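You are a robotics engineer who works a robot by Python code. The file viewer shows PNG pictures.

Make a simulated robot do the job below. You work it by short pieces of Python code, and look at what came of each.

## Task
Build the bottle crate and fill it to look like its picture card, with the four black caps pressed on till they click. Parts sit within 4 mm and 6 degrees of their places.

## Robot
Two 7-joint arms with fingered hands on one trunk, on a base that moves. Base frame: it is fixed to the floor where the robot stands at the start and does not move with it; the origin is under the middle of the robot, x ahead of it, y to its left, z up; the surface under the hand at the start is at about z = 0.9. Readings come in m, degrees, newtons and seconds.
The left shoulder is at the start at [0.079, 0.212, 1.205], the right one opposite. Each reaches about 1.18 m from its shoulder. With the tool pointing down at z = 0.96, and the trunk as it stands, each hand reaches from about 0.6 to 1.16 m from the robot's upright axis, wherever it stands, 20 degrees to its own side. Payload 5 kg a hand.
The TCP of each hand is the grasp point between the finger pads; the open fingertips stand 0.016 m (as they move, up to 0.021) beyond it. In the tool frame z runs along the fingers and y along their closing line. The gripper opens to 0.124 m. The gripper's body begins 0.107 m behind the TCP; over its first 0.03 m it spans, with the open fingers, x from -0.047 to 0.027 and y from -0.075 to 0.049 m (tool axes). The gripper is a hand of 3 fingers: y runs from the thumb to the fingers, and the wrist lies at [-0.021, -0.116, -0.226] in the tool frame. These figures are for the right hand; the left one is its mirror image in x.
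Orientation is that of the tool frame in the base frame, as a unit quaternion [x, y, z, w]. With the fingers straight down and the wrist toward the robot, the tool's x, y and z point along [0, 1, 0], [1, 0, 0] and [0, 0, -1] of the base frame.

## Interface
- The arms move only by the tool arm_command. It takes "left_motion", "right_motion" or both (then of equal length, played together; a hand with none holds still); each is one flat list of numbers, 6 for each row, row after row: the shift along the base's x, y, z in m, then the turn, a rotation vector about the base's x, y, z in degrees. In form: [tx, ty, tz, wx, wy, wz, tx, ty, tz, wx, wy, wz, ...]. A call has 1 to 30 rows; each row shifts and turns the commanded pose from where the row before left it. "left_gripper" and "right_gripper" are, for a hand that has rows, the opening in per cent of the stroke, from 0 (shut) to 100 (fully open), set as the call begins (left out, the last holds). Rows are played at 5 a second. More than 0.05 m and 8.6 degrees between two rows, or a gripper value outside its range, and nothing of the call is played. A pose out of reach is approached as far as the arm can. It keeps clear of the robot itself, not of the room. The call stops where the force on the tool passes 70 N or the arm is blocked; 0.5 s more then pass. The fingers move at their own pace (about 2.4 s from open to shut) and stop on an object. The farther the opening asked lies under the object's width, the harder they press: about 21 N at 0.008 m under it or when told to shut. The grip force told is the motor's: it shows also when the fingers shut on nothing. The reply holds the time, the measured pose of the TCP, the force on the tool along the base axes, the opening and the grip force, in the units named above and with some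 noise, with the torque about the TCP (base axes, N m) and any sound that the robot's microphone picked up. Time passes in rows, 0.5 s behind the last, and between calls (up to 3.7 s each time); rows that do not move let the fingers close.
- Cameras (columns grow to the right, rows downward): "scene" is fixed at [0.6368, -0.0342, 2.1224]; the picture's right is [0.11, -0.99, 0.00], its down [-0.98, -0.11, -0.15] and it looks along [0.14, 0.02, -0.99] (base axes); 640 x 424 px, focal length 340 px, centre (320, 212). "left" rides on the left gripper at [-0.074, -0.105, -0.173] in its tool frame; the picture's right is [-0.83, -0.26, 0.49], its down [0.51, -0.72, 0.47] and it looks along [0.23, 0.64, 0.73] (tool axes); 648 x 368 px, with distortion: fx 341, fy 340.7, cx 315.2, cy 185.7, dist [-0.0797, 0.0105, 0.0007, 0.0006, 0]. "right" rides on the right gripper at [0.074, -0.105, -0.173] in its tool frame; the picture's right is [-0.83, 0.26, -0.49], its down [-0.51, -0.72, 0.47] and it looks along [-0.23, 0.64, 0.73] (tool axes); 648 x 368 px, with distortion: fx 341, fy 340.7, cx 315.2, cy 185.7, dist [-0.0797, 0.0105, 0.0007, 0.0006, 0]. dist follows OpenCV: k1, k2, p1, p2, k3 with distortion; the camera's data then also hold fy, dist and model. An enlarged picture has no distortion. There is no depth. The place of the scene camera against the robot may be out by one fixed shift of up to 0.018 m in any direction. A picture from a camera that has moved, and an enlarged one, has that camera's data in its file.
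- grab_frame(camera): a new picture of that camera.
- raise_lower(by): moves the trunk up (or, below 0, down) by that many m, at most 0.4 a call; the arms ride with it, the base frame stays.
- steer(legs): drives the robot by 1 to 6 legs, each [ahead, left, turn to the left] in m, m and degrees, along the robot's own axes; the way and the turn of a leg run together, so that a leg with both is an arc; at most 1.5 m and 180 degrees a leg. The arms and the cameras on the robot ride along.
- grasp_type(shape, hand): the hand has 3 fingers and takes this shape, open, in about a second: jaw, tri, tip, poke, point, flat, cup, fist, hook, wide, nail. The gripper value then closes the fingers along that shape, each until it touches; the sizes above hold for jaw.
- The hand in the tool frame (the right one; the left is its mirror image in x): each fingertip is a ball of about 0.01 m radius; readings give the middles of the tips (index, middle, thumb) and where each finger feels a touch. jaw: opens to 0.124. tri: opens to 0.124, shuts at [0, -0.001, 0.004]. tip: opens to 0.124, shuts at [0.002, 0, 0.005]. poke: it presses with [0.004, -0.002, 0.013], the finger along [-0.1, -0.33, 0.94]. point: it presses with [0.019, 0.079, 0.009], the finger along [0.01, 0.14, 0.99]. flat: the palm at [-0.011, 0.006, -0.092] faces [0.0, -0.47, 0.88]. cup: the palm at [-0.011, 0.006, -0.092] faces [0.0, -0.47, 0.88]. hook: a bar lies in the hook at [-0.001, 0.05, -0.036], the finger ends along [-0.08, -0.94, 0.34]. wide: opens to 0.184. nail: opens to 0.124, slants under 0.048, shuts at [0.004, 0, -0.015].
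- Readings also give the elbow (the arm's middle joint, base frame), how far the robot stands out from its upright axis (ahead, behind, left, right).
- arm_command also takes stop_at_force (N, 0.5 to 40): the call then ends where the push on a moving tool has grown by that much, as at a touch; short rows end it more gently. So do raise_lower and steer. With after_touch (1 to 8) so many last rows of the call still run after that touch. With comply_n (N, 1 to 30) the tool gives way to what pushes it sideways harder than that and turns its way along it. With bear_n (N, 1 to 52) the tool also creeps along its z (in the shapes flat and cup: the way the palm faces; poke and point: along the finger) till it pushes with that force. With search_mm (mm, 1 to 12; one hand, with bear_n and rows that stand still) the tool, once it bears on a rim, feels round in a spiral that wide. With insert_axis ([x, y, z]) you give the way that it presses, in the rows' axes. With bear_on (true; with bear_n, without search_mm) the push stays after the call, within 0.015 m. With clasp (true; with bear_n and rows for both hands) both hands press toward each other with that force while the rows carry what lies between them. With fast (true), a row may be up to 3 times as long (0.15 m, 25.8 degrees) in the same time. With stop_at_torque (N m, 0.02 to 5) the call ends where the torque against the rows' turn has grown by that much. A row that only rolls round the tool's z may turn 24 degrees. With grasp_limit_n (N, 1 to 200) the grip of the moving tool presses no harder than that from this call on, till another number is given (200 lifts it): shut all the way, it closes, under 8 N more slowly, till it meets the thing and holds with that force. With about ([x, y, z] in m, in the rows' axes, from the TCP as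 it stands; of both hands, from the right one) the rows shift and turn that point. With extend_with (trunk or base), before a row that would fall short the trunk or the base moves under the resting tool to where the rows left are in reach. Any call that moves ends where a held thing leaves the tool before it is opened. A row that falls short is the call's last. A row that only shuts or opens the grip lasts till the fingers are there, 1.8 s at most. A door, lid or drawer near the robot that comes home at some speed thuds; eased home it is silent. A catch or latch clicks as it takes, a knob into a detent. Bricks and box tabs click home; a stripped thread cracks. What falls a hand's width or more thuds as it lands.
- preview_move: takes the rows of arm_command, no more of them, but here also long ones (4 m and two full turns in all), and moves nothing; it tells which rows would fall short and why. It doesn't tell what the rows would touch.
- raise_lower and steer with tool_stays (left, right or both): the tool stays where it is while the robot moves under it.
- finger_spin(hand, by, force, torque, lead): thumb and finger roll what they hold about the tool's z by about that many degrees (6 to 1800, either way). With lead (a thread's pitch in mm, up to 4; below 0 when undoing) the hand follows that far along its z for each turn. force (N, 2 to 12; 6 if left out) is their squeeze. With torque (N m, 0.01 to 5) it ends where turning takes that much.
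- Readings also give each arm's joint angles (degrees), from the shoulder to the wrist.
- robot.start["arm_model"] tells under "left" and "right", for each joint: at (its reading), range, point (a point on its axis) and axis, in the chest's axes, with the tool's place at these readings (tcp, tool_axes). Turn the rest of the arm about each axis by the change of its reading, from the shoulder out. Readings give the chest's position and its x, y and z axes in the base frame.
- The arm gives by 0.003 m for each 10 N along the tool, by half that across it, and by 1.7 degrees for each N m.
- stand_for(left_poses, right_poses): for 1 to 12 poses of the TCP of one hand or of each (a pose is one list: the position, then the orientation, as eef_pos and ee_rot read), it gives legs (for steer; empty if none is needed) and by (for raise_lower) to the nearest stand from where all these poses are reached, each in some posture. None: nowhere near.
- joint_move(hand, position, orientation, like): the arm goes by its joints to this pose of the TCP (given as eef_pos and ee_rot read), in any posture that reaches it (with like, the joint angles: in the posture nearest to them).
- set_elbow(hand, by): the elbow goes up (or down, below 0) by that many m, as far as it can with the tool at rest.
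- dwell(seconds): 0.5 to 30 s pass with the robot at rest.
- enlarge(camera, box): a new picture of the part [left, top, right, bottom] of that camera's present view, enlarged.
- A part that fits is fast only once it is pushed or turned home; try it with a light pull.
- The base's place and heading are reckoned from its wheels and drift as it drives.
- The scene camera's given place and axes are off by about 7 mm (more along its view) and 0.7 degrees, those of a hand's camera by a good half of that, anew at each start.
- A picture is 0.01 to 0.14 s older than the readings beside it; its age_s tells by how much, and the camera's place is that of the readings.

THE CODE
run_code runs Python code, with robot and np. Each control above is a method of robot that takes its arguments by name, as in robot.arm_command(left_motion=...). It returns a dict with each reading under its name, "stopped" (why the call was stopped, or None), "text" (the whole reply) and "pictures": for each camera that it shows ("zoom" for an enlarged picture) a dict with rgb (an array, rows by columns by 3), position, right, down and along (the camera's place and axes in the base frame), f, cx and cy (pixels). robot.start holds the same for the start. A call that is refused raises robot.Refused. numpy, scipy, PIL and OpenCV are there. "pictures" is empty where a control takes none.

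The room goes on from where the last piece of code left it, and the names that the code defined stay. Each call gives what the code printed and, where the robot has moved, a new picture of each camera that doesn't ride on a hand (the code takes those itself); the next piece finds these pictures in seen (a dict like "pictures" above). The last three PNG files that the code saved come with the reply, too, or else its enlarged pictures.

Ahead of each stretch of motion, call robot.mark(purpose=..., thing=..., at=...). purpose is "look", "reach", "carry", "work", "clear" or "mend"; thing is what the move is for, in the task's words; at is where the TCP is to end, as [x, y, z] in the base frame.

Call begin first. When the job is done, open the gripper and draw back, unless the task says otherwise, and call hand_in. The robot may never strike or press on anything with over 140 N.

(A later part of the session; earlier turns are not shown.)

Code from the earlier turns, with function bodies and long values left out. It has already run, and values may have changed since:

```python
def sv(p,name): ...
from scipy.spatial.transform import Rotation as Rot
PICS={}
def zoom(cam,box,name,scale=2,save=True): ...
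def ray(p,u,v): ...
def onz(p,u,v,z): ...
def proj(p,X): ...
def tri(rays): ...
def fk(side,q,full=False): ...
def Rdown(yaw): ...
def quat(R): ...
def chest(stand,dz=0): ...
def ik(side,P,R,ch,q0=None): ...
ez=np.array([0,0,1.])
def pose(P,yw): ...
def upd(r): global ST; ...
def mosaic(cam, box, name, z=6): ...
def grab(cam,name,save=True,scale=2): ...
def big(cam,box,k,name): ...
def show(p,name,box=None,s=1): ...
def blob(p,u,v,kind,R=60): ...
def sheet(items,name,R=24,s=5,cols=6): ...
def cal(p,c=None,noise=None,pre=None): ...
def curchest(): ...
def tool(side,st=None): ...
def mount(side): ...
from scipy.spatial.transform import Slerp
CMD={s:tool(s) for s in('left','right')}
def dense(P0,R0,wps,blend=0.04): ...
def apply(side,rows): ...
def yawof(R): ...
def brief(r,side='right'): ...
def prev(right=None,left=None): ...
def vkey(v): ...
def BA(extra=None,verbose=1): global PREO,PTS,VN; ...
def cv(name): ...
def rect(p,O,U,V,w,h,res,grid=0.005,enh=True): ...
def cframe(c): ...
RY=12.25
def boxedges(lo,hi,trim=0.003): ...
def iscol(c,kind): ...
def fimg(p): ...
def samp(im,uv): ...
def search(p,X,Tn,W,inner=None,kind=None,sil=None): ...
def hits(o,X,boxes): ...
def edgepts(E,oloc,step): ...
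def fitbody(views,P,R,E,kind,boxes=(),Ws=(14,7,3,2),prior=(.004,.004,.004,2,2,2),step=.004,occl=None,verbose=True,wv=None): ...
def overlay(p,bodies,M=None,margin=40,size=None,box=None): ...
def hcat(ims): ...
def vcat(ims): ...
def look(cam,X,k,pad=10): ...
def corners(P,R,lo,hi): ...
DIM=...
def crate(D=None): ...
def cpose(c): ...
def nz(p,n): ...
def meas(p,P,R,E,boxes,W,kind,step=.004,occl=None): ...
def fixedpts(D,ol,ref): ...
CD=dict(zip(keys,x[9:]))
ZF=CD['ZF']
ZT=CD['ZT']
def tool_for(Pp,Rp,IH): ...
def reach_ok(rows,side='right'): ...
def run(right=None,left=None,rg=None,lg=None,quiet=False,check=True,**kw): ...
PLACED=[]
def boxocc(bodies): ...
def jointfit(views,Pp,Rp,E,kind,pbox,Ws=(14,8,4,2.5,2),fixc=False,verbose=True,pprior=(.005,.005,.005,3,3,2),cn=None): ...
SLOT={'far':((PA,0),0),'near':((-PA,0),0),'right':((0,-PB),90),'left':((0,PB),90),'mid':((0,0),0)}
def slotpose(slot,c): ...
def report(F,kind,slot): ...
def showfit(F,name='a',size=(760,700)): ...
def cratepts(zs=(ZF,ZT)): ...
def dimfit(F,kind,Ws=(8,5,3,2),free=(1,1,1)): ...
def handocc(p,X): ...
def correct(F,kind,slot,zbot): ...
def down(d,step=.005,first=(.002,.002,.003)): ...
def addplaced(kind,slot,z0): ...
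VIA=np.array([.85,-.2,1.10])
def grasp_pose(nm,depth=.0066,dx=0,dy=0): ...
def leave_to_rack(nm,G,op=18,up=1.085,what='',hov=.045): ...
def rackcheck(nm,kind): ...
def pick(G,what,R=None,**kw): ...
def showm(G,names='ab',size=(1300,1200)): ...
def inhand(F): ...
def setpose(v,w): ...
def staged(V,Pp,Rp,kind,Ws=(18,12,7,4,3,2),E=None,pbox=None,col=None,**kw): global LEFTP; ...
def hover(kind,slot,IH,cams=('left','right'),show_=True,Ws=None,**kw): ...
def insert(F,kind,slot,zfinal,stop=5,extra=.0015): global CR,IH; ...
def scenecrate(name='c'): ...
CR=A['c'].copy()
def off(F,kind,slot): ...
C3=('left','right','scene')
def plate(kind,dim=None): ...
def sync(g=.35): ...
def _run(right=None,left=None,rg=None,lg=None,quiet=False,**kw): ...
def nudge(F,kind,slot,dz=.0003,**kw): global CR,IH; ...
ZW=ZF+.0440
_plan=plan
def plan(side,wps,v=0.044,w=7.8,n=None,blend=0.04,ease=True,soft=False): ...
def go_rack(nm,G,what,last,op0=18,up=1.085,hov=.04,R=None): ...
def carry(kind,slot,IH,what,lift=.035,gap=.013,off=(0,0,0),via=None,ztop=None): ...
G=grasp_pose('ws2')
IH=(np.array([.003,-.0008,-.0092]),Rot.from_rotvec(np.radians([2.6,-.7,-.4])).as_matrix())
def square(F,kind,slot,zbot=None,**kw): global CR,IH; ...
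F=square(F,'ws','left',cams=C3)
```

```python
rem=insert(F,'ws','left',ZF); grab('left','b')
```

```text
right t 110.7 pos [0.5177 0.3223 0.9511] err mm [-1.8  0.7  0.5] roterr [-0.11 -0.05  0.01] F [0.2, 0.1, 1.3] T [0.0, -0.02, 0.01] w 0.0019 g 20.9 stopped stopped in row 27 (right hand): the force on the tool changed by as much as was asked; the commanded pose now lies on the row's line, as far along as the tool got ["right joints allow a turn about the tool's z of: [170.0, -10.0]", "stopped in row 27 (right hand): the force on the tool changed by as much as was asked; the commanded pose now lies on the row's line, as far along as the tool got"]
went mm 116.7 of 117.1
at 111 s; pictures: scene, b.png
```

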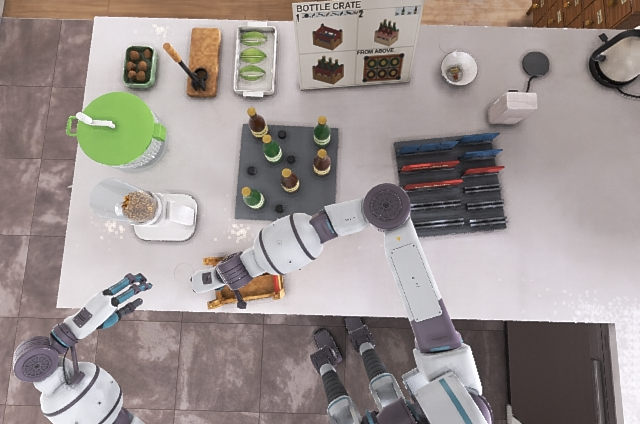

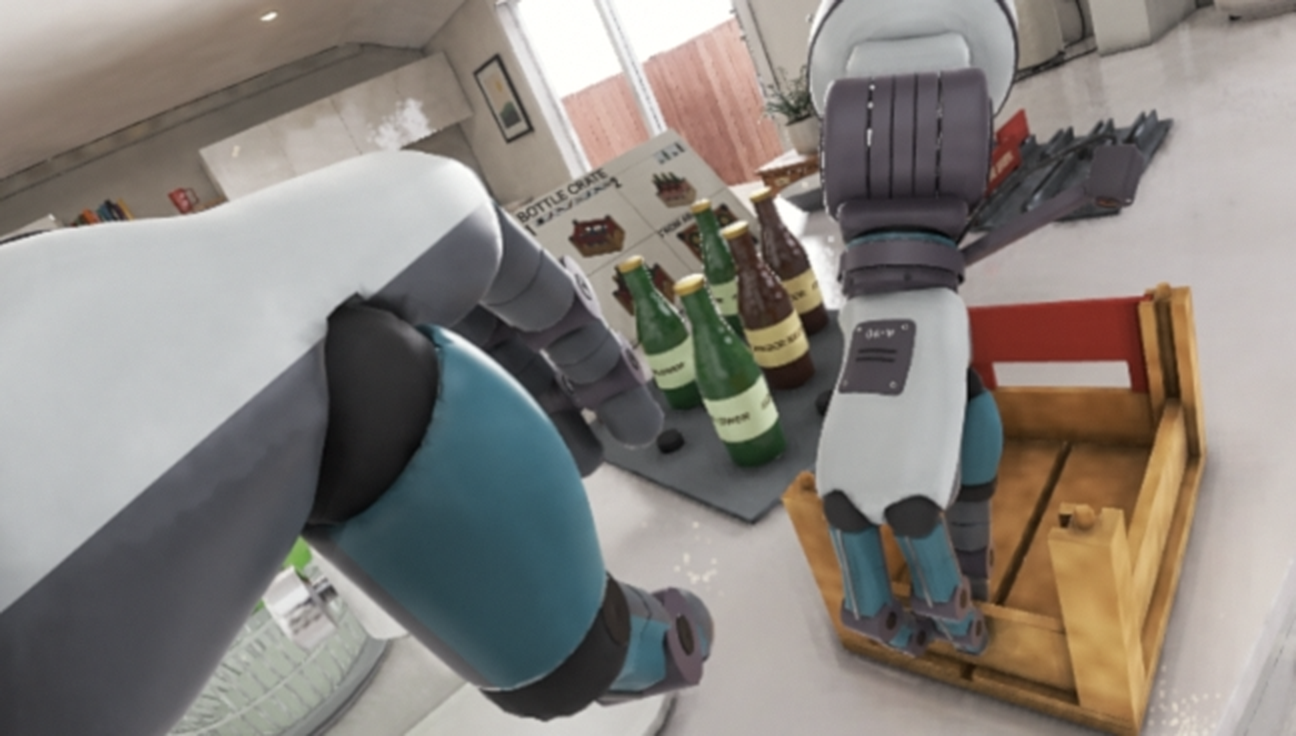

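```python
addplaced('ws','left',ZF)
G=grasp_pose('bl',depth=.008); go_rack('bl',G,'long blue divider','short wooden end panel',op0=16)
DIM['bl']=(.1965,.0056,.081)
Pf,Rf=rackcheck('bl','bl'); A=scenecrate()
```

```text
26
right t 117.7 pos [ 1.0669 -0.3567  1.0199] err mm [-2.1  0.6  0. ] roterr [-0.11  0.23 -0.23] F [0.7, -0.5, -0.2] T [-0.02, 0.02, -0.01] w 0.0202 g 0.0 stopped None ["right joints allow a turn about the tool's z of: [320.0, -20.0]"]
  fit d [ 0.46  0.85 -1.95] [ 0.05  0.   -0.05] sd [0.12 0.21 0.5 ] [0.24 0.1  0.11] [(60, 0.2)]
 crate [ 0.5432  0.2204 14.8238] d [-0.81 -0.19] 0.33  body d [-0. -0. -0.] [-0.  0. -0.]
   scene [0. 0. 0.] [-0.  0. -0.] [('crate', 835, 0.33)]
at 118 s; pictures: scene, a.png, c.png
```

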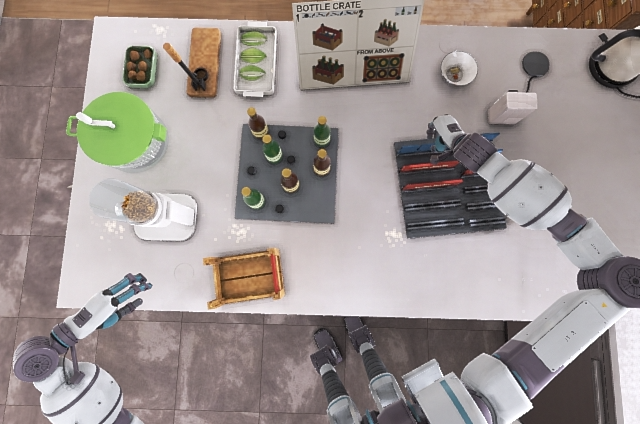

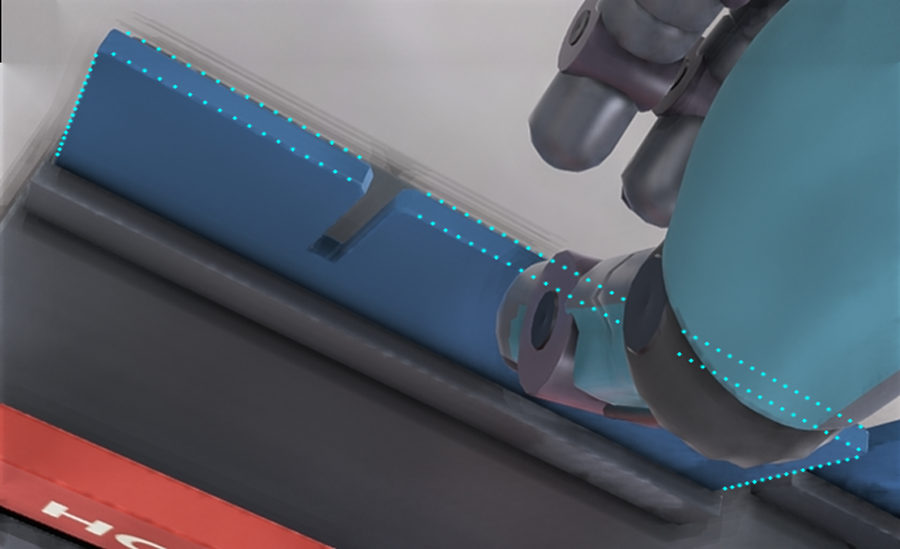

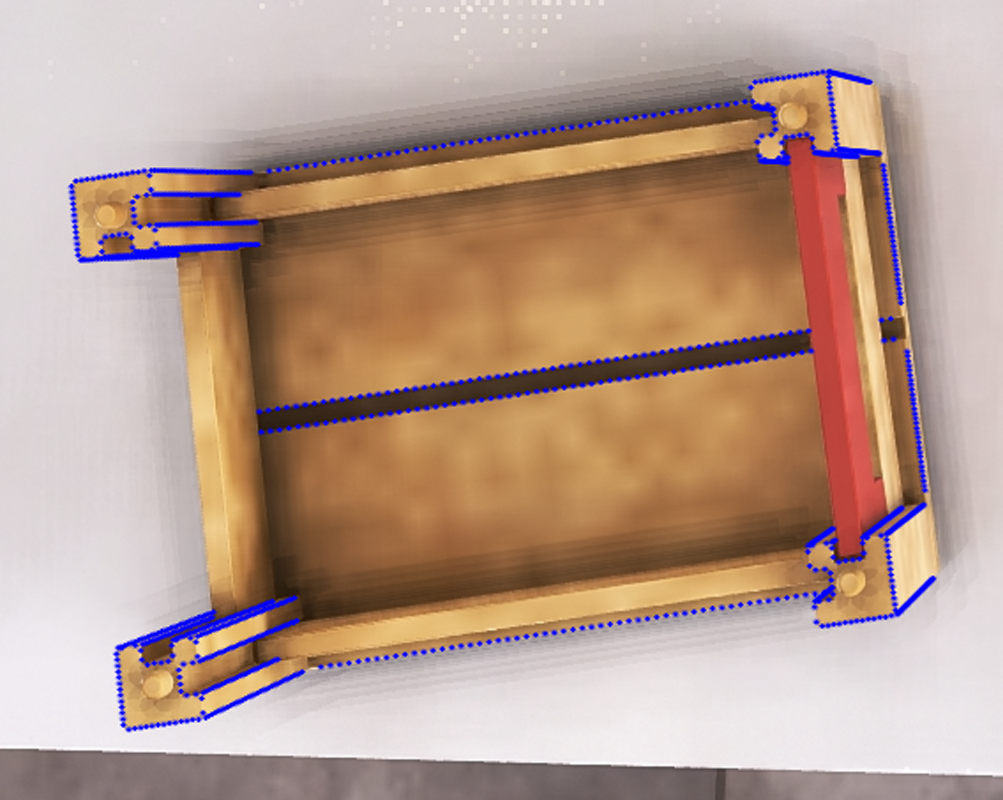

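```python
CR=A['c'].copy()
pick(G,'long blue divider')
IH=(np.array([.001,.001,-.0095]),Rot.from_rotvec(np.radians([2.5,-.6,-.3])).as_matrix())
carry('bl','mid',IH,'long blue divider',lift=.09,gap=.011)
F=hover('bl','mid',IH)
G2,d=dimfit(F,'bl',Ws=(8,6,4,3,2)); report(G2,'bl','mid'); showm(G2,'bc',size=(1000,900))
```

```text
right t 118.9 pos [ 1.0697 -0.357   0.9815] err mm [0.7 0.3 1.6] roterr [-0.11  0.23 -0.23] F [0.1, 0.0, 0.4] T [0.01, -0.02, -0.03] w 0.0202 g 0.0 stopped None ["right joints allow a turn about the tool's z of: [320.0, -20.0]"]
right t 120.3 pos [ 1.0697 -0.3569  0.9813] err mm [0.7 0.4 1.4] roterr [-0.11  0.23 -0.23] F [0.3, 0.8, -0.1] T [0.04, -0.03, 0.04] w 0.002 g 21.5 stopped None ["right joints allow a turn about the tool's z of: [320.0, -20.0]"]
[[0.008, 0.0081, 0.0051], [-0.0165, 0.0086, 0.0048], [-0.0002, -0.0126, 0.0029]]
25 [[0.0, 0.0, 0.0172], [0.0, 0.0, 0.0344], [-0.0054, 0.0039, 0.0399]]
right t 125.8 pos [0.5421 0.2221 1.1106] err mm [-0.8  2.7  0.4] roterr [ 0.09  0.39 -0.14] F [-0.3, 0.1, -0.5] T [0.02, -0.03, -0.01] w 0.0013 g 21.0 stopped None ["right joints allow a turn about the tool's z of: [280.0, -100.0]"]
[125.4, 8.0, -102.3, 118.2, -111.0, 97.8, -51.0] [0.7365, -0.1292, 1.4479]
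 crate [ 0.5435  0.2206 14.8312] d [0.04 0.1 ] 0.01  body d [-1.92 -3.33 -0.15] [-1.51  0.51  1.46]
   left [0.1 0.  0. ] [-0.    0.01  0.01] [('crate', 563, 0.35), ('body', 159, 0.46)]
   right [-0.3  0.   0.3] [-0.   -0.05 -0.01] [('crate', 328, 0.37), ('body', 161, 0.18)]
 crate moved [0.27 0.18 0.01]
 (along, across, over post top) mm {'bot+': (1.69, 0.76, 12.8), 'bot-': (1.78, -4.73, 10.4), 'top+': (0.74, -0.87, 93.8), 'top-': (0.84, -6.37, 91.4)} rot [-1.15  0.69  1.61]
 in hand [-0.9 -2.3 -9.8] [ 0.99 -0.12  1.16]
 dims [196.0226   5.7088  79.2784] [0.3, 0.2]
 (along, across, over post top) mm {'bot+': (1.95, 0.18, 12.1), 'bot-': (2.05, -5.2, 9.5), 'top+': (0.9, -0.41, 93.1), 'top-': (0.99, -5.79, 90.5)} rot [-0.41  0.75  1.57]
at 126 s; pictures: scene, a.png, b.png, c.png
```

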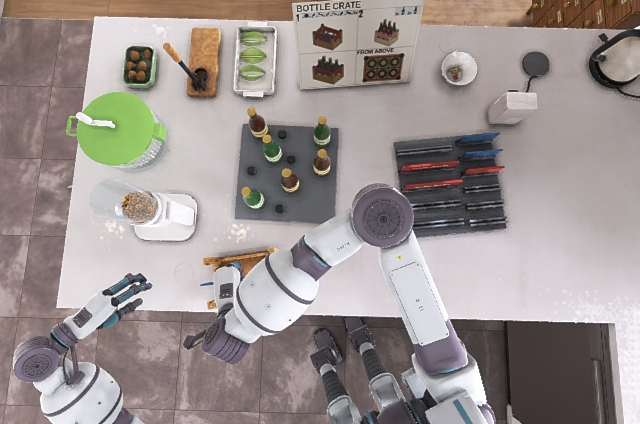

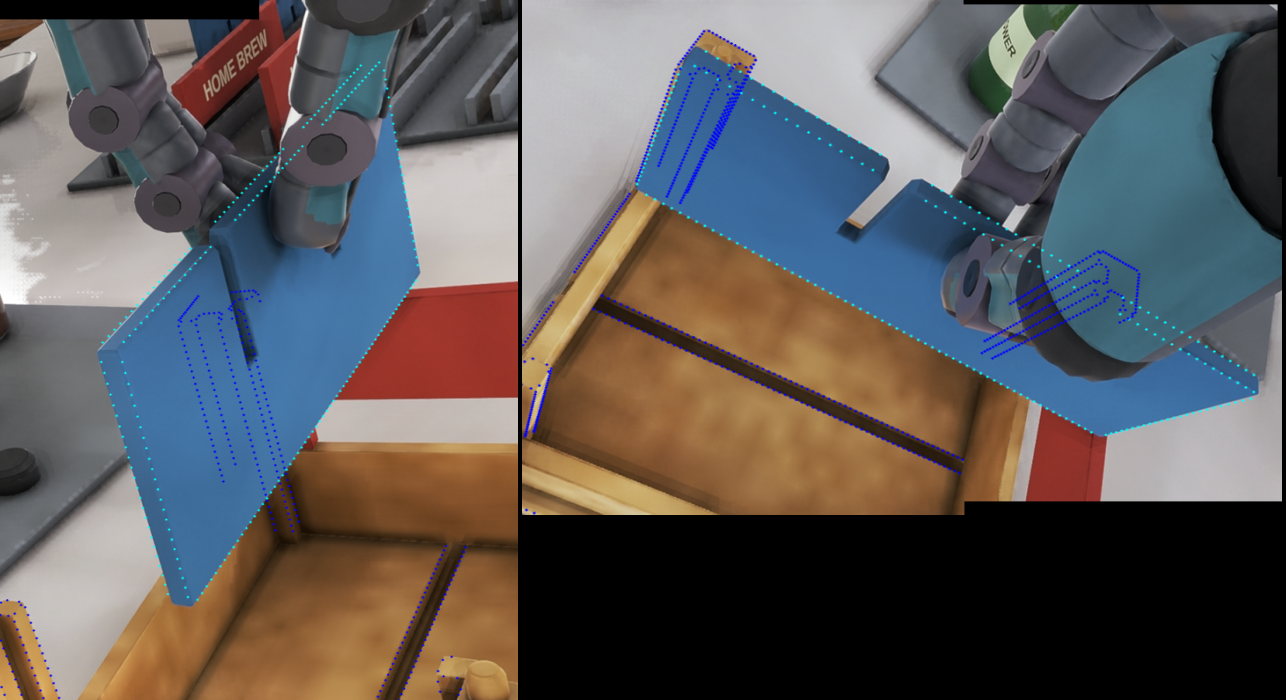

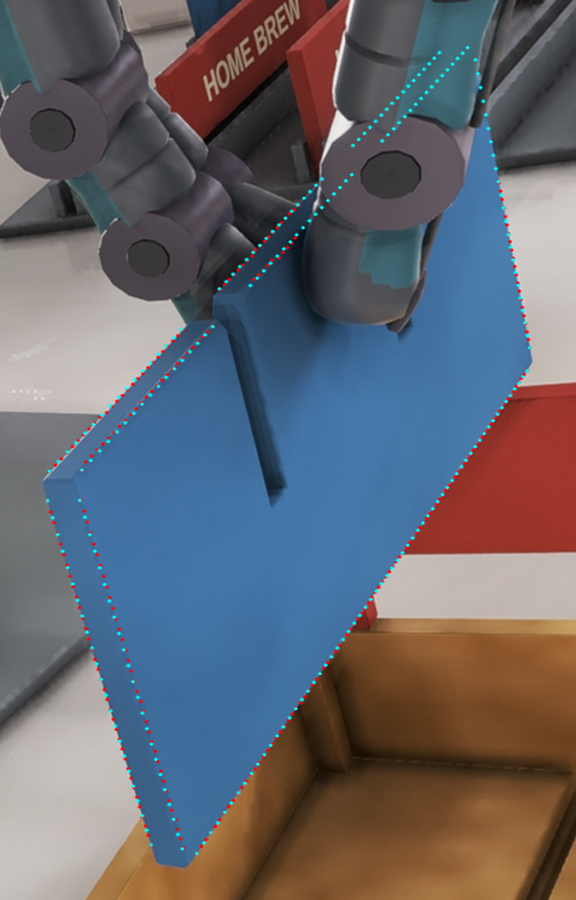

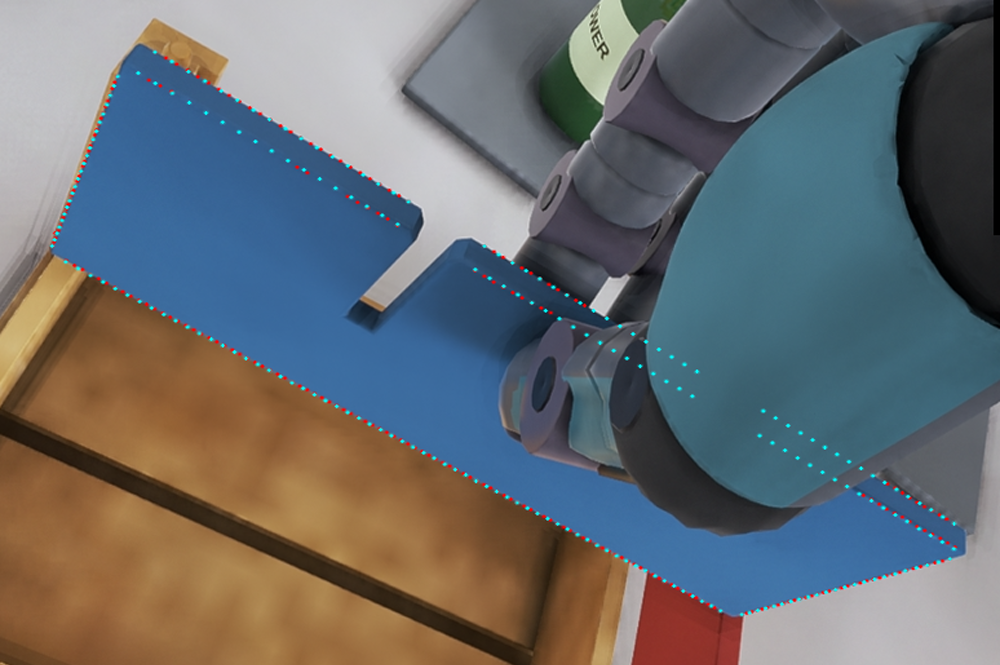

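```python
DIM['bl']=(.1960,.0057,.0793)
V0,tl=F['V0'],F['tool']; F=staged(V0,G2['P'],G2['R'],'bl',Ws=(8,4,3,2)); F['V0']=V0;F['tool']=tl; report(F,'bl','mid')
CR=F['c'].copy(); IH=inhand(F); O,ex,ey=cframe(CR)
Pn,Rn=correct(F,'bl','mid',ZW+.005); Pn=Pn+ey*.0015; P0=CMD['right'][0]
rows=np.vstack([plan('right',[(Pn*[1,1,0]+ez*(P0[2]-.008),Rn)],n=2,ease=False)]); rest=np.zeros((7,6)); rest[:6,2]=-(P0[2]-.008-Pn[2])*np.array([.12,.2,.23,.23,.15,.07])
run(np.vstack([rows,rest]))
F=hover('bl','mid',IH)
```

```text
crate [ 0.5435  0.2206 14.8289] d [0.02 0.05] 0.01  body d [ 0.05 -0.05  0.04] [-0.06 -0.01  0.02]
   left [ 0.1  0.  -0. ] [-0.01  0.01  0.01] [('crate', 563, 0.34), ('body', 176, 0.25)]
   right [-0.4 -0.1  0. ] [ 0.03 -0.06 -0.01] [('crate', 328, 0.41), ('body', 162, 0.15)]
 crate moved [0.29 0.22 0.01]
 (along, across, over post top) mm {'bot+': (1.94, 0.2, 13.8), 'bot-': (2.03, -5.23, 11.2), 'top+': (0.91, -0.47, 93.1), 'top-': (1.01, -5.9, 90.5)} rot [-0.48  0.75  1.59]
right t 127.9 pos [0.5463 0.2227 1.0344] err mm [0.6 2.1 0.8] roterr [ 0.33  0.12 -0.27] F [-0.4, 0.1, -0.5] T [0.01, 0.0, 0.0] w 0.0013 g 20.8 stopped None ["right joints allow a turn about the tool's z of: [250.0, -90.0]"]
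 crate [ 0.5435  0.2207 14.8223] d [ 0.05 -0.01] 0.0  body d [ 1.07 -0.44  0.1 ] [-0.1  -0.14 -0.1 ]
   left [ 0. -0.  0.] [-0.  0.  0.] [('crate', 582, 0.32), ('body', 167, 0.25)]
   right [-0.1 -0.1 -0. ] [ 0.01 -0.03 -0.01] [('crate', 424, 0.23), ('body', 168, 0.13)]
 crate moved [ 0.04  0.06 -0.01]
 (along, across, over post top) mm {'bot+': (1.56, 1.21, -63.8), 'bot-': (1.57, 1.12, -63.9), 'top+': (1.52, 0.61, 15.5), 'top-': (1.52, 0.53, 15.4)} rot [-0.43  0.03  0.03]
 in hand [ 0.3 -2.3 -8.9] [ 1.56 -0.2   1.05]
at 128 s; pictures: scene, a.png
```

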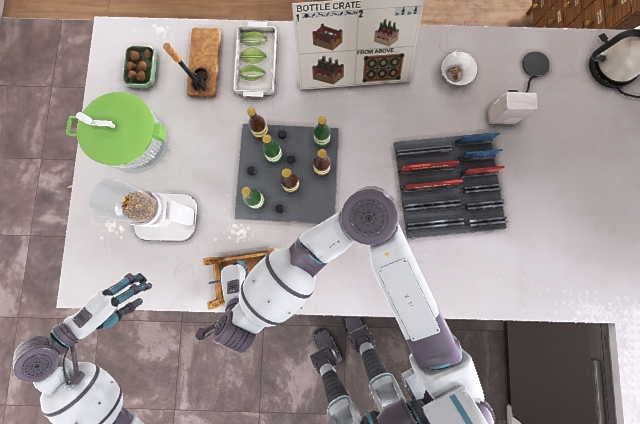

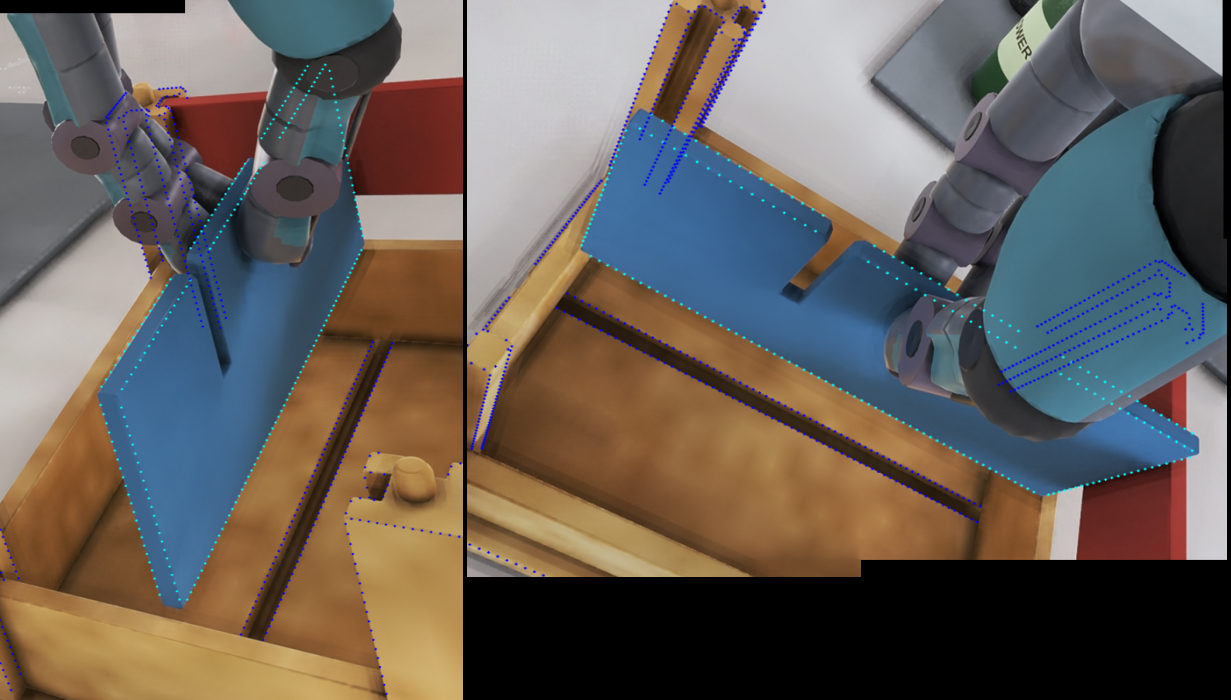

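```python
rem=insert(F,'bl','mid',ZF+.003,extra=0)
F=hover('bl','mid',IH); print(off(F,'bl','mid'))
```

```text
right t 131.0 pos [0.5458 0.2198 0.9891] err mm [0.3 0.8 1.8] roterr [ 0.26  0.01 -0.05] F [0.6, 1.0, -0.4] T [0.0, 0.03, 0.01] w 0.0009 g 20.8 stopped None ["right joints allow a turn about the tool's z of: [250.0, -100.0]"]
went mm 45.3 of 46.3
 crate [ 0.5436  0.2207 14.8174] d [-0.01 -0.01] 0.0  body d [0.72 0.61 0.62] [ 0.23  0.27 -0.11]
   left [-0.  -0.  -0.1] [-0.01 -0.    0.  ] [('crate', 522, 0.33), ('body', 85, 0.32)]
   right [-0.1 -0.  -0.1] [ 0.02 -0.02 -0.01] [('crate', 392, 0.25), ('body', 129, 0.2)]
 crate moved [ 0.03  0.07 -0.  ]
 (along, across, over post top) mm {'bot+': (-0.25, -0.83, -109.4), 'bot-': (-0.25, 0.33, -110.0), 'top+': (-0.49, -0.63, -30.1), 'top-': (-0.49, 0.53, -30.7)} rot [ 0.15  0.17 -0.34]
 in hand [ 1.  -1.7 -8.2] [1.79 0.07 0.95]
(np.float64(0.2523693595497811), np.float64(0.829411222408099))
at 131 s; pictures: scene, a.png
```

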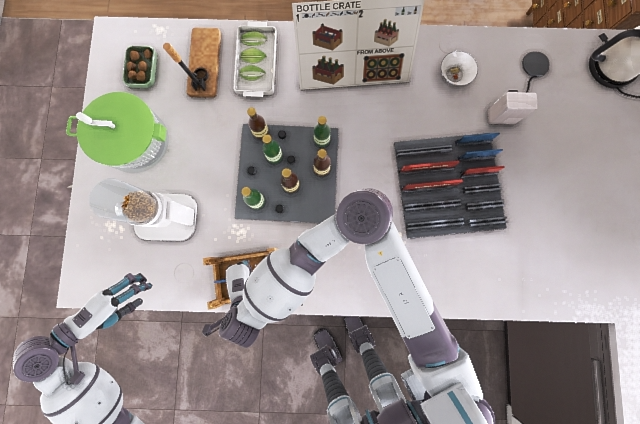

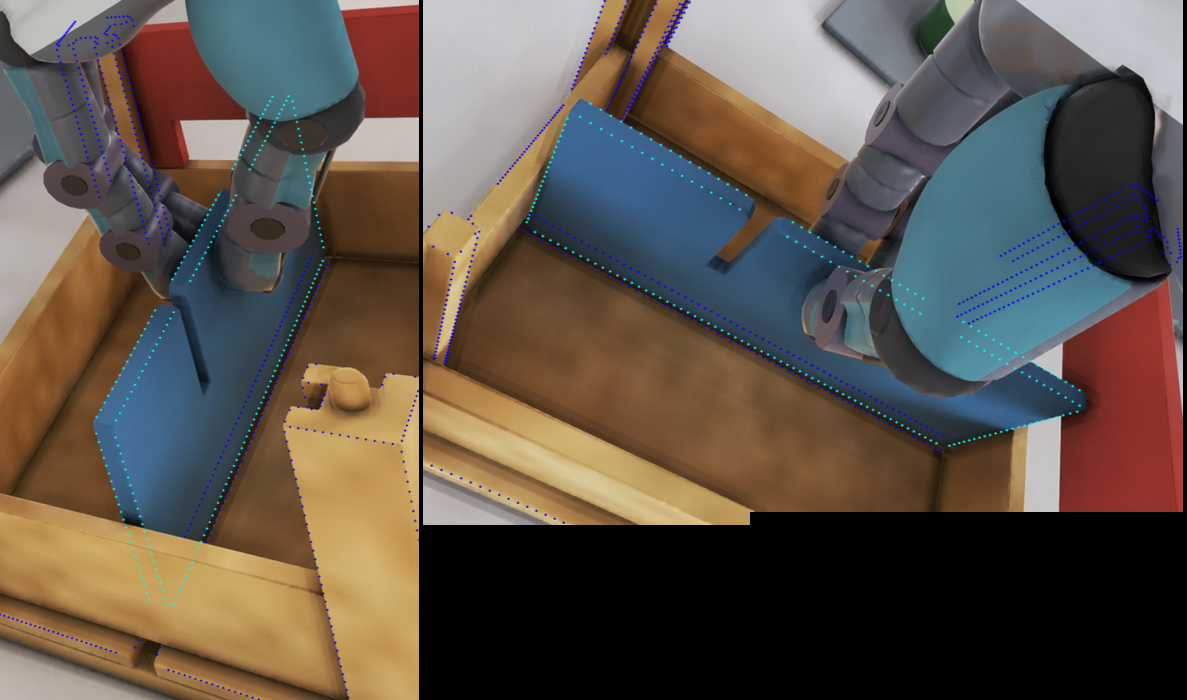

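```python
rem=insert(F,'bl','mid',ZF-.006,extra=.002)
F=hover('bl','mid',IH); print(off(F,'bl','mid'))
```

```text
right t 133.2 pos [0.5457 0.2196 0.9811] err mm [0.2 0.2 0.5] roterr [-0.01  0.22 -0.29] F [0.6, 0.3, 0.8] T [0.02, -0.02, 0.03] w 0.0014 g 21.4 stopped stopped in row 6 (right hand): the force on the tool changed by as much as was asked; the commanded pose now lies on the row's line, as far along as the tool got ["right joints allow a turn about the tool's z of: [250.0, -100.0]", "stopped in row 6 (right hand): the force on the tool changed by as much as was asked; the commanded pose now lies on the row's line, as far along as the tool got"]
went mm 8.0 of 9.4
 crate [ 0.5438  0.2206 14.8182] d [0.05 0.01] 0.0  body d [-0.05 -1.02 -0.44] [-2.27  0.43 -0.44]
   left [ 0.  0. -0.] [-0.   -0.01  0.  ] [('crate', 502, 0.3), ('body', 76, 0.39)]
   right [0.1 0.1 0.1] [-0.02  0.01 -0.  ] [('crate', 369, 0.34), ('body', 135, 0.2)]
 crate moved [ 0.21 -0.19  0.  ]
 (along, across, over post top) mm {'bot+': (-0.09, 1.07, -116.9), 'bot-': (-0.08, 1.77, -117.6), 'top+': (-0.4, -1.7, -37.6), 'top-': (-0.4, -1.0, -38.3)} rot [-2.    0.22 -0.2 ]
 in hand [ 1.  -2.7 -8.7] [-0.48  0.49  0.51]
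(np.float64(0.0873707978649163), np.float64(1.7665584895965811))
at 133 s; pictures: scene, a.png
```

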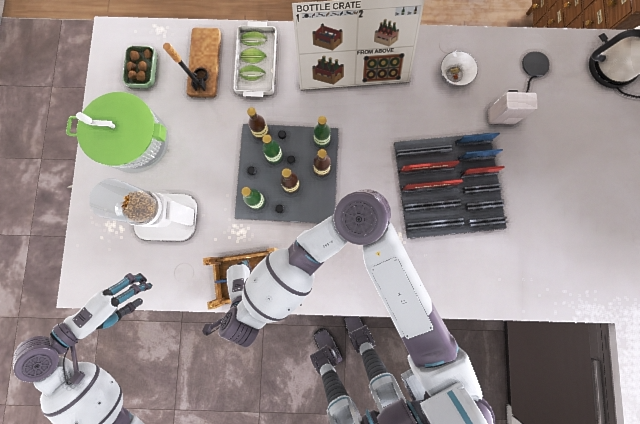

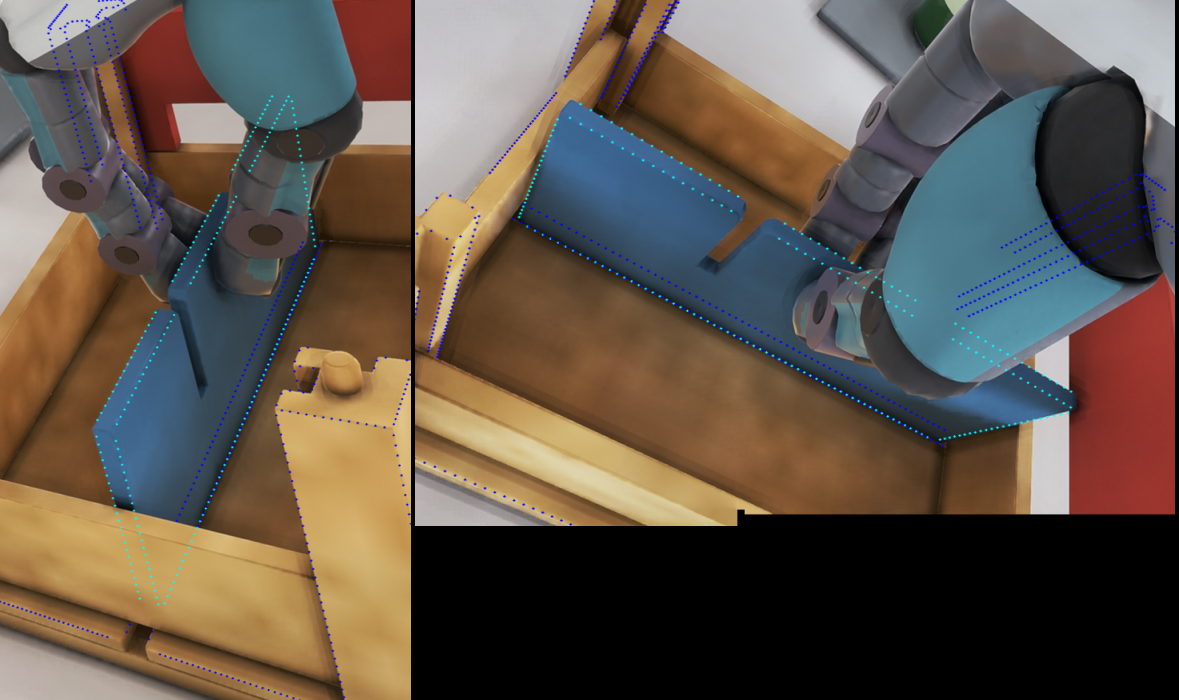

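```python
O0,ex0,ey0=cframe([0.544,0.2206,14.4725])
c=rect(cv('LC3'),O0+ey0*CD['HB']+ez*ZF,ex0*-1,ez,.025,.018,.00005,grid=.002); show(c,'b')
```

```text
at 133 s; pictures: b.png
```

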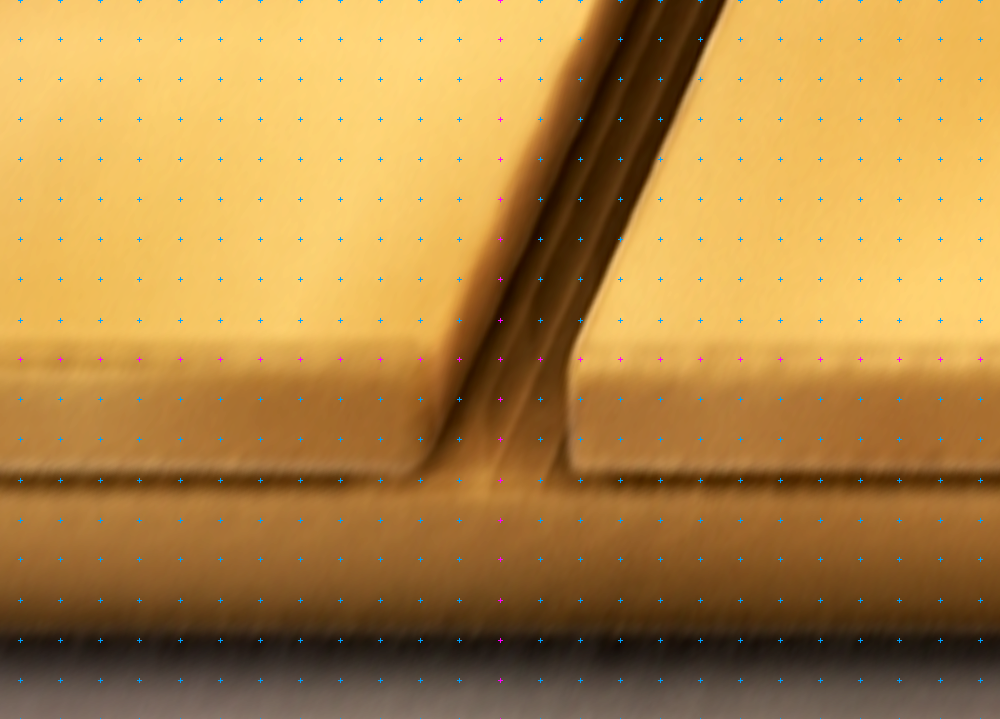

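```python
nm=[k for k,v in PICS.items() if 'st' in v and v['cam']=='left' and v['st']['t']==61.2][0]
nm2=[k for k,v in PICS.items() if 'st' in v and v['cam']=='left' and v['st']['t']==84.2][0]
ims=[]
for n_,yy in((nm,.03),(nm,.048),(nm2,.012)):
    p=cal(PICS[n_]); P,R=tool('right',p['st']); print(R.T@(p['position']-P))
    ims.append(rect(p,P+R@[0,yy,-0.02],R[:,0],-R[:,2],.05,.045,.0002,grid=.01,enh=False))
show(hcat(ims),'b')
```

```text
[ 0.1618  0.4555 -0.1703]
[ 0.1618  0.4555 -0.1703]
[ 0.1617  0.4575 -0.1432]
at 133 s; pictures: b.png
```

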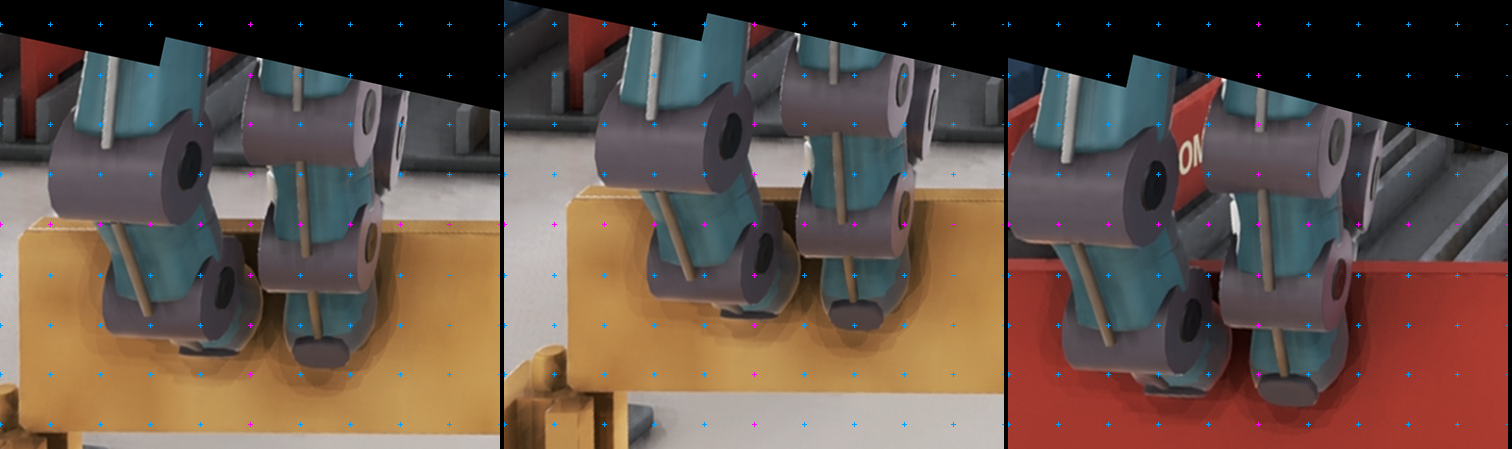

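```python
CR=F['c'].copy()
G=grasp_pose('bs1',depth=.007,dx=.0335); go_rack('bs1',G,'short blue divider','long blue divider',op0=15)
DIM['bs']=(.1283,.0057,.0745)
Pf,Rf=rackcheck('bs1','bs')
def fitplaced(kind,slot,zbot,cams=('left','scene'),E=None):
    E0,lo,hi=plate(kind); E=E0 if E is None else E; S,Rs=slotpose(slot,CR); Pp=S+ez*(zbot+DIM[kind][2])
    V=[look(c,cratepts(),{'left':5,'right':2.5,'scene':6}[c]) for c in cams]
    F=staged(V,Pp,Rs,kind,E=E,pbox=[(lo,hi)],col=kind[0]); report(F,kind,slot); showfit(F,'b'); return F
Eb=[e for e in plate('bl')[0]][:-2]
FB=fitplaced('bl','mid',ZF-.006,E=Eb)
```

```text
26
right t 140.0 pos [ 1.0608 -0.5167  1.0146] err mm [-0.2  1.3 -0.2] roterr [-0.02  0.16  0.09] F [0.4, 0.4, -0.1] T [-0.04, -0.01, 0.0] w 0.0191 g 0.0 stopped None ["right joints allow a turn about the tool's z of: [330.0, -10.0]"]
  fit d [ 0.71 -0.42 -2.27] [ 0.25 -0.01 -0.12] sd [0.18 0.3  0.69] [0.29 0.1  0.15] [(85, 0.17)]
 crate [ 0.5432  0.2204 14.815 ] d [-0.   -0.01] -0.0  body d [ 0.06 -1.1  -1.36] [ 0.03  0.3  -0.13]
   left [ 0.  -0.1  0. ] [ 0. -0. -0.] [('crate', 648, 0.36), ('body', 128, 0.34)]
   scene [-0.  0.  0.] [-0.  0.  0.] [('crate', 785, 0.34), ('body', 72, 0.11)]
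 crate moved [-0.55 -0.2  -0.  ]
 (along, across, over post top) mm {'bot+': (0.52, -0.79, -117.2), 'bot-': (0.52, -0.34, -118.3), 'top+': (0.1, -0.74, -37.9), 'top-': (0.11, -0.29, -39.0)} rot [ 0.03  0.3  -0.13]
at 140 s; pictures: scene, a.png, b.png
```

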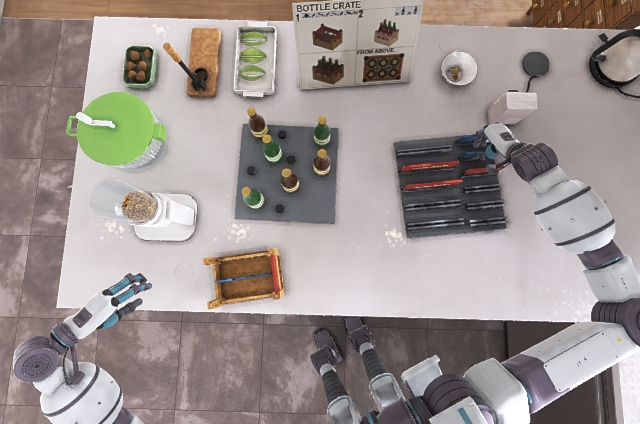

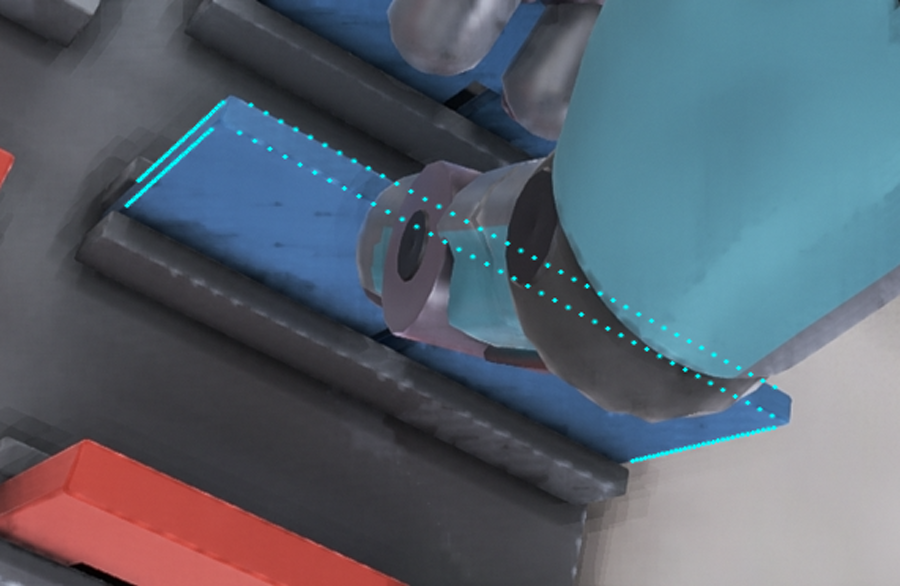

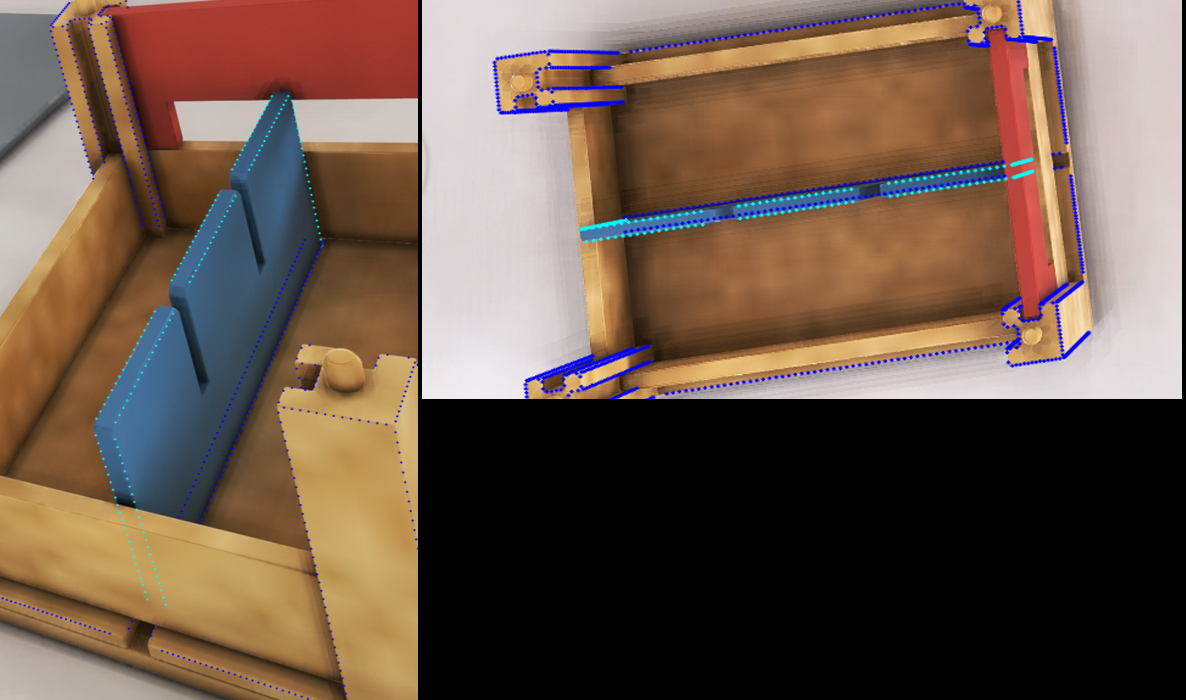

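```python
CR=FB['c'].copy(); O,ex,ey=cframe(CR)
c1=rect(FB['V'][0],O-ex*(.0029+.0005)+ez*.97,-ey,ez,.105,.03,.00015,grid=.005)
c2=rect(FB['V'][1],O+ez*.9893,-ey,ex,.105,.012,.00015,grid=.005)
show(vcat([c1,c2]),'b')
```

```text
at 140 s; pictures: b.png
```

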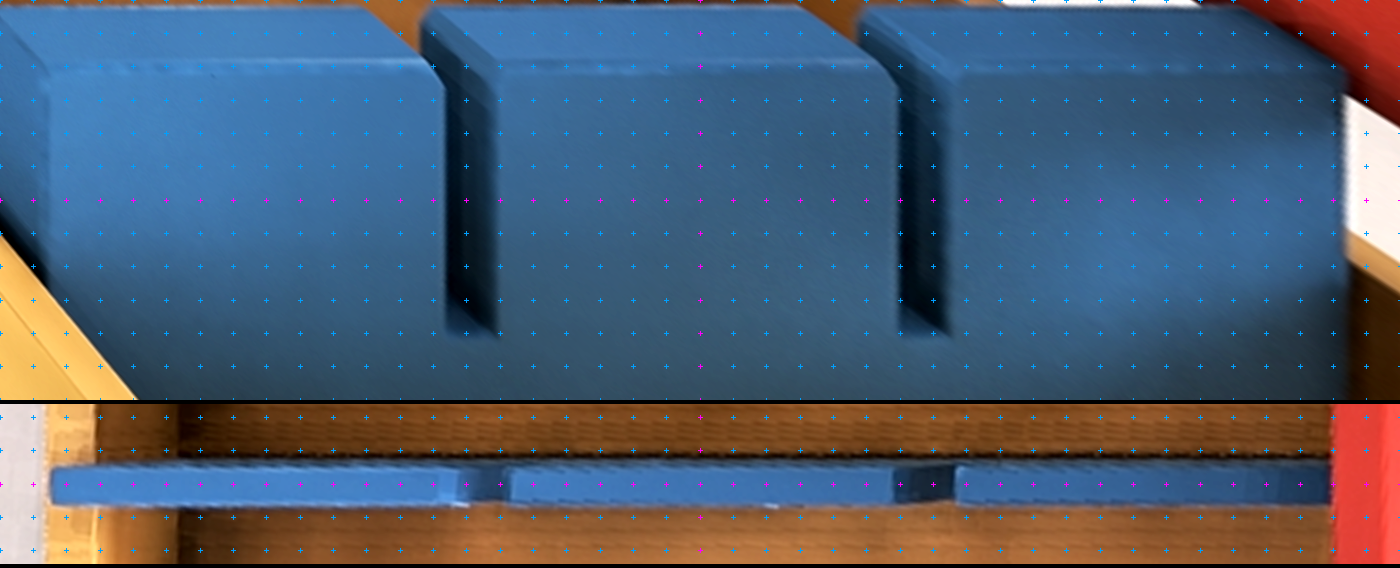

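```python
SLOT['dr']=((-.0004,-.0338),90); SLOT['dl']=((-.0004,.0341),90); ZD=.9895
PLACED.append((np.array([-.0034,-.098,ZF]),np.array([.0026,.098,ZD])))
pick(G,'short blue divider')
IH=(np.array([-.0315,-.001,-.0085]),Rot.from_rotvec(np.radians([2.2,-.5,0])).as_matrix())
carry('bs','dr',IH,'short blue divider',lift=.09,ztop=ZD,gap=.013)
F=hover('bs','dr',IH,cams=C3,Ws=(26,18,12,7,4,3,2))
G2,d=dimfit(F,'bs',Ws=(8,6,4,3,2)); report(G2,'bs','dr'); showm(G2,'bc',size=(1000,900))
```

```text
right t 141.3 pos [ 1.0595 -0.5169  0.9746] err mm [-1.5  1.1 -0.2] roterr [0.14 0.18 0.09] F [-0.8, -0.2, 0.0] T [0.01, 0.0, -0.03] w 0.0191 g 0.0 stopped None ["right joints allow a turn about the tool's z of: [330.0, -10.0]"]
right t 142.6 pos [ 1.0598 -0.5168  0.9745] err mm [-1.2  1.2 -0.3] roterr [-0.02  0.16  0.09] F [0.8, -0.1, -1.0] T [0.01, -0.03, -0.01] w 0.0025 g 21.4 stopped None ["right joints allow a turn about the tool's z of: [330.0, -10.0]"]
[[0.0085, 0.0074, 0.0052], [-0.0147, 0.0085, 0.005], [-0.0006, -0.0128, 0.003]]
28 [[0.0, 0.0, 0.0172], [0.0, 0.0, 0.0344], [-0.0039, 0.0059, 0.0395]]
right t 148.8 pos [0.5211 0.181  1.0669] err mm [ 0.5  0.2 -1.9] roterr [-0.3   0.1   0.02] F [0.1, -0.3, -0.6] T [-0.02, 0.01, 0.02] w 0.002 g 21.1 stopped None ["right joints allow a turn about the tool's z of: [340.0, -10.0]"]
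[121.3, 29.7, -107.0, 124.7, -108.1, 39.9, -145.9] [0.8028, -0.2923, 1.3986]
 crate [ 0.5433  0.2202 14.8155] d [ 0.04 -0.07] 0.0  body d [-1.07 -0.23 -1.61] [-1.6   0.54 -0.22]
   left [ 0.1 -0.1  0. ] [ 0.    0.01 -0.  ] [('crate', 507, 0.34), ('body', 115, 0.47)]
   right [-0.   0.4  1.1] [-0.2   0.   -0.03] [('crate', 245, 0.49), ('body', 116, 0.39)]
   scene [-0.  0.  0.] [-0.  0.  0.] [('crate', 546, 0.32), ('body', 67, 0.81)]
 crate moved [ 0.06 -0.17  0.  ]
 (along, across, over post top) mm {'bot+': (-0.67, 1.55, -24.8), 'bot-': (-0.66, 2.11, -26.4), 'top+': (-1.6, -0.18, 49.7), 'top-': (-1.59, 0.38, 48.1)} rot [-1.33  0.71 -0.24]
 in hand [-32.6  -1.2 -10.1] [ 0.6   0.04 -0.22]
 dims [128.8687   4.8335  73.8735] [0.24, 0.16, 0.35]
 (along, across, over post top) mm {'bot+': (-0.91, 1.41, -25.8), 'bot-': (-0.9, 1.84, -27.3), 'top+': (-1.77, -0.0, 48.7), 'top-': (-1.76, 0.43, 47.2)} rot [-1.08  0.66 -0.19]
at 149 s; pictures: scene, a.png, b.png, c.png
```

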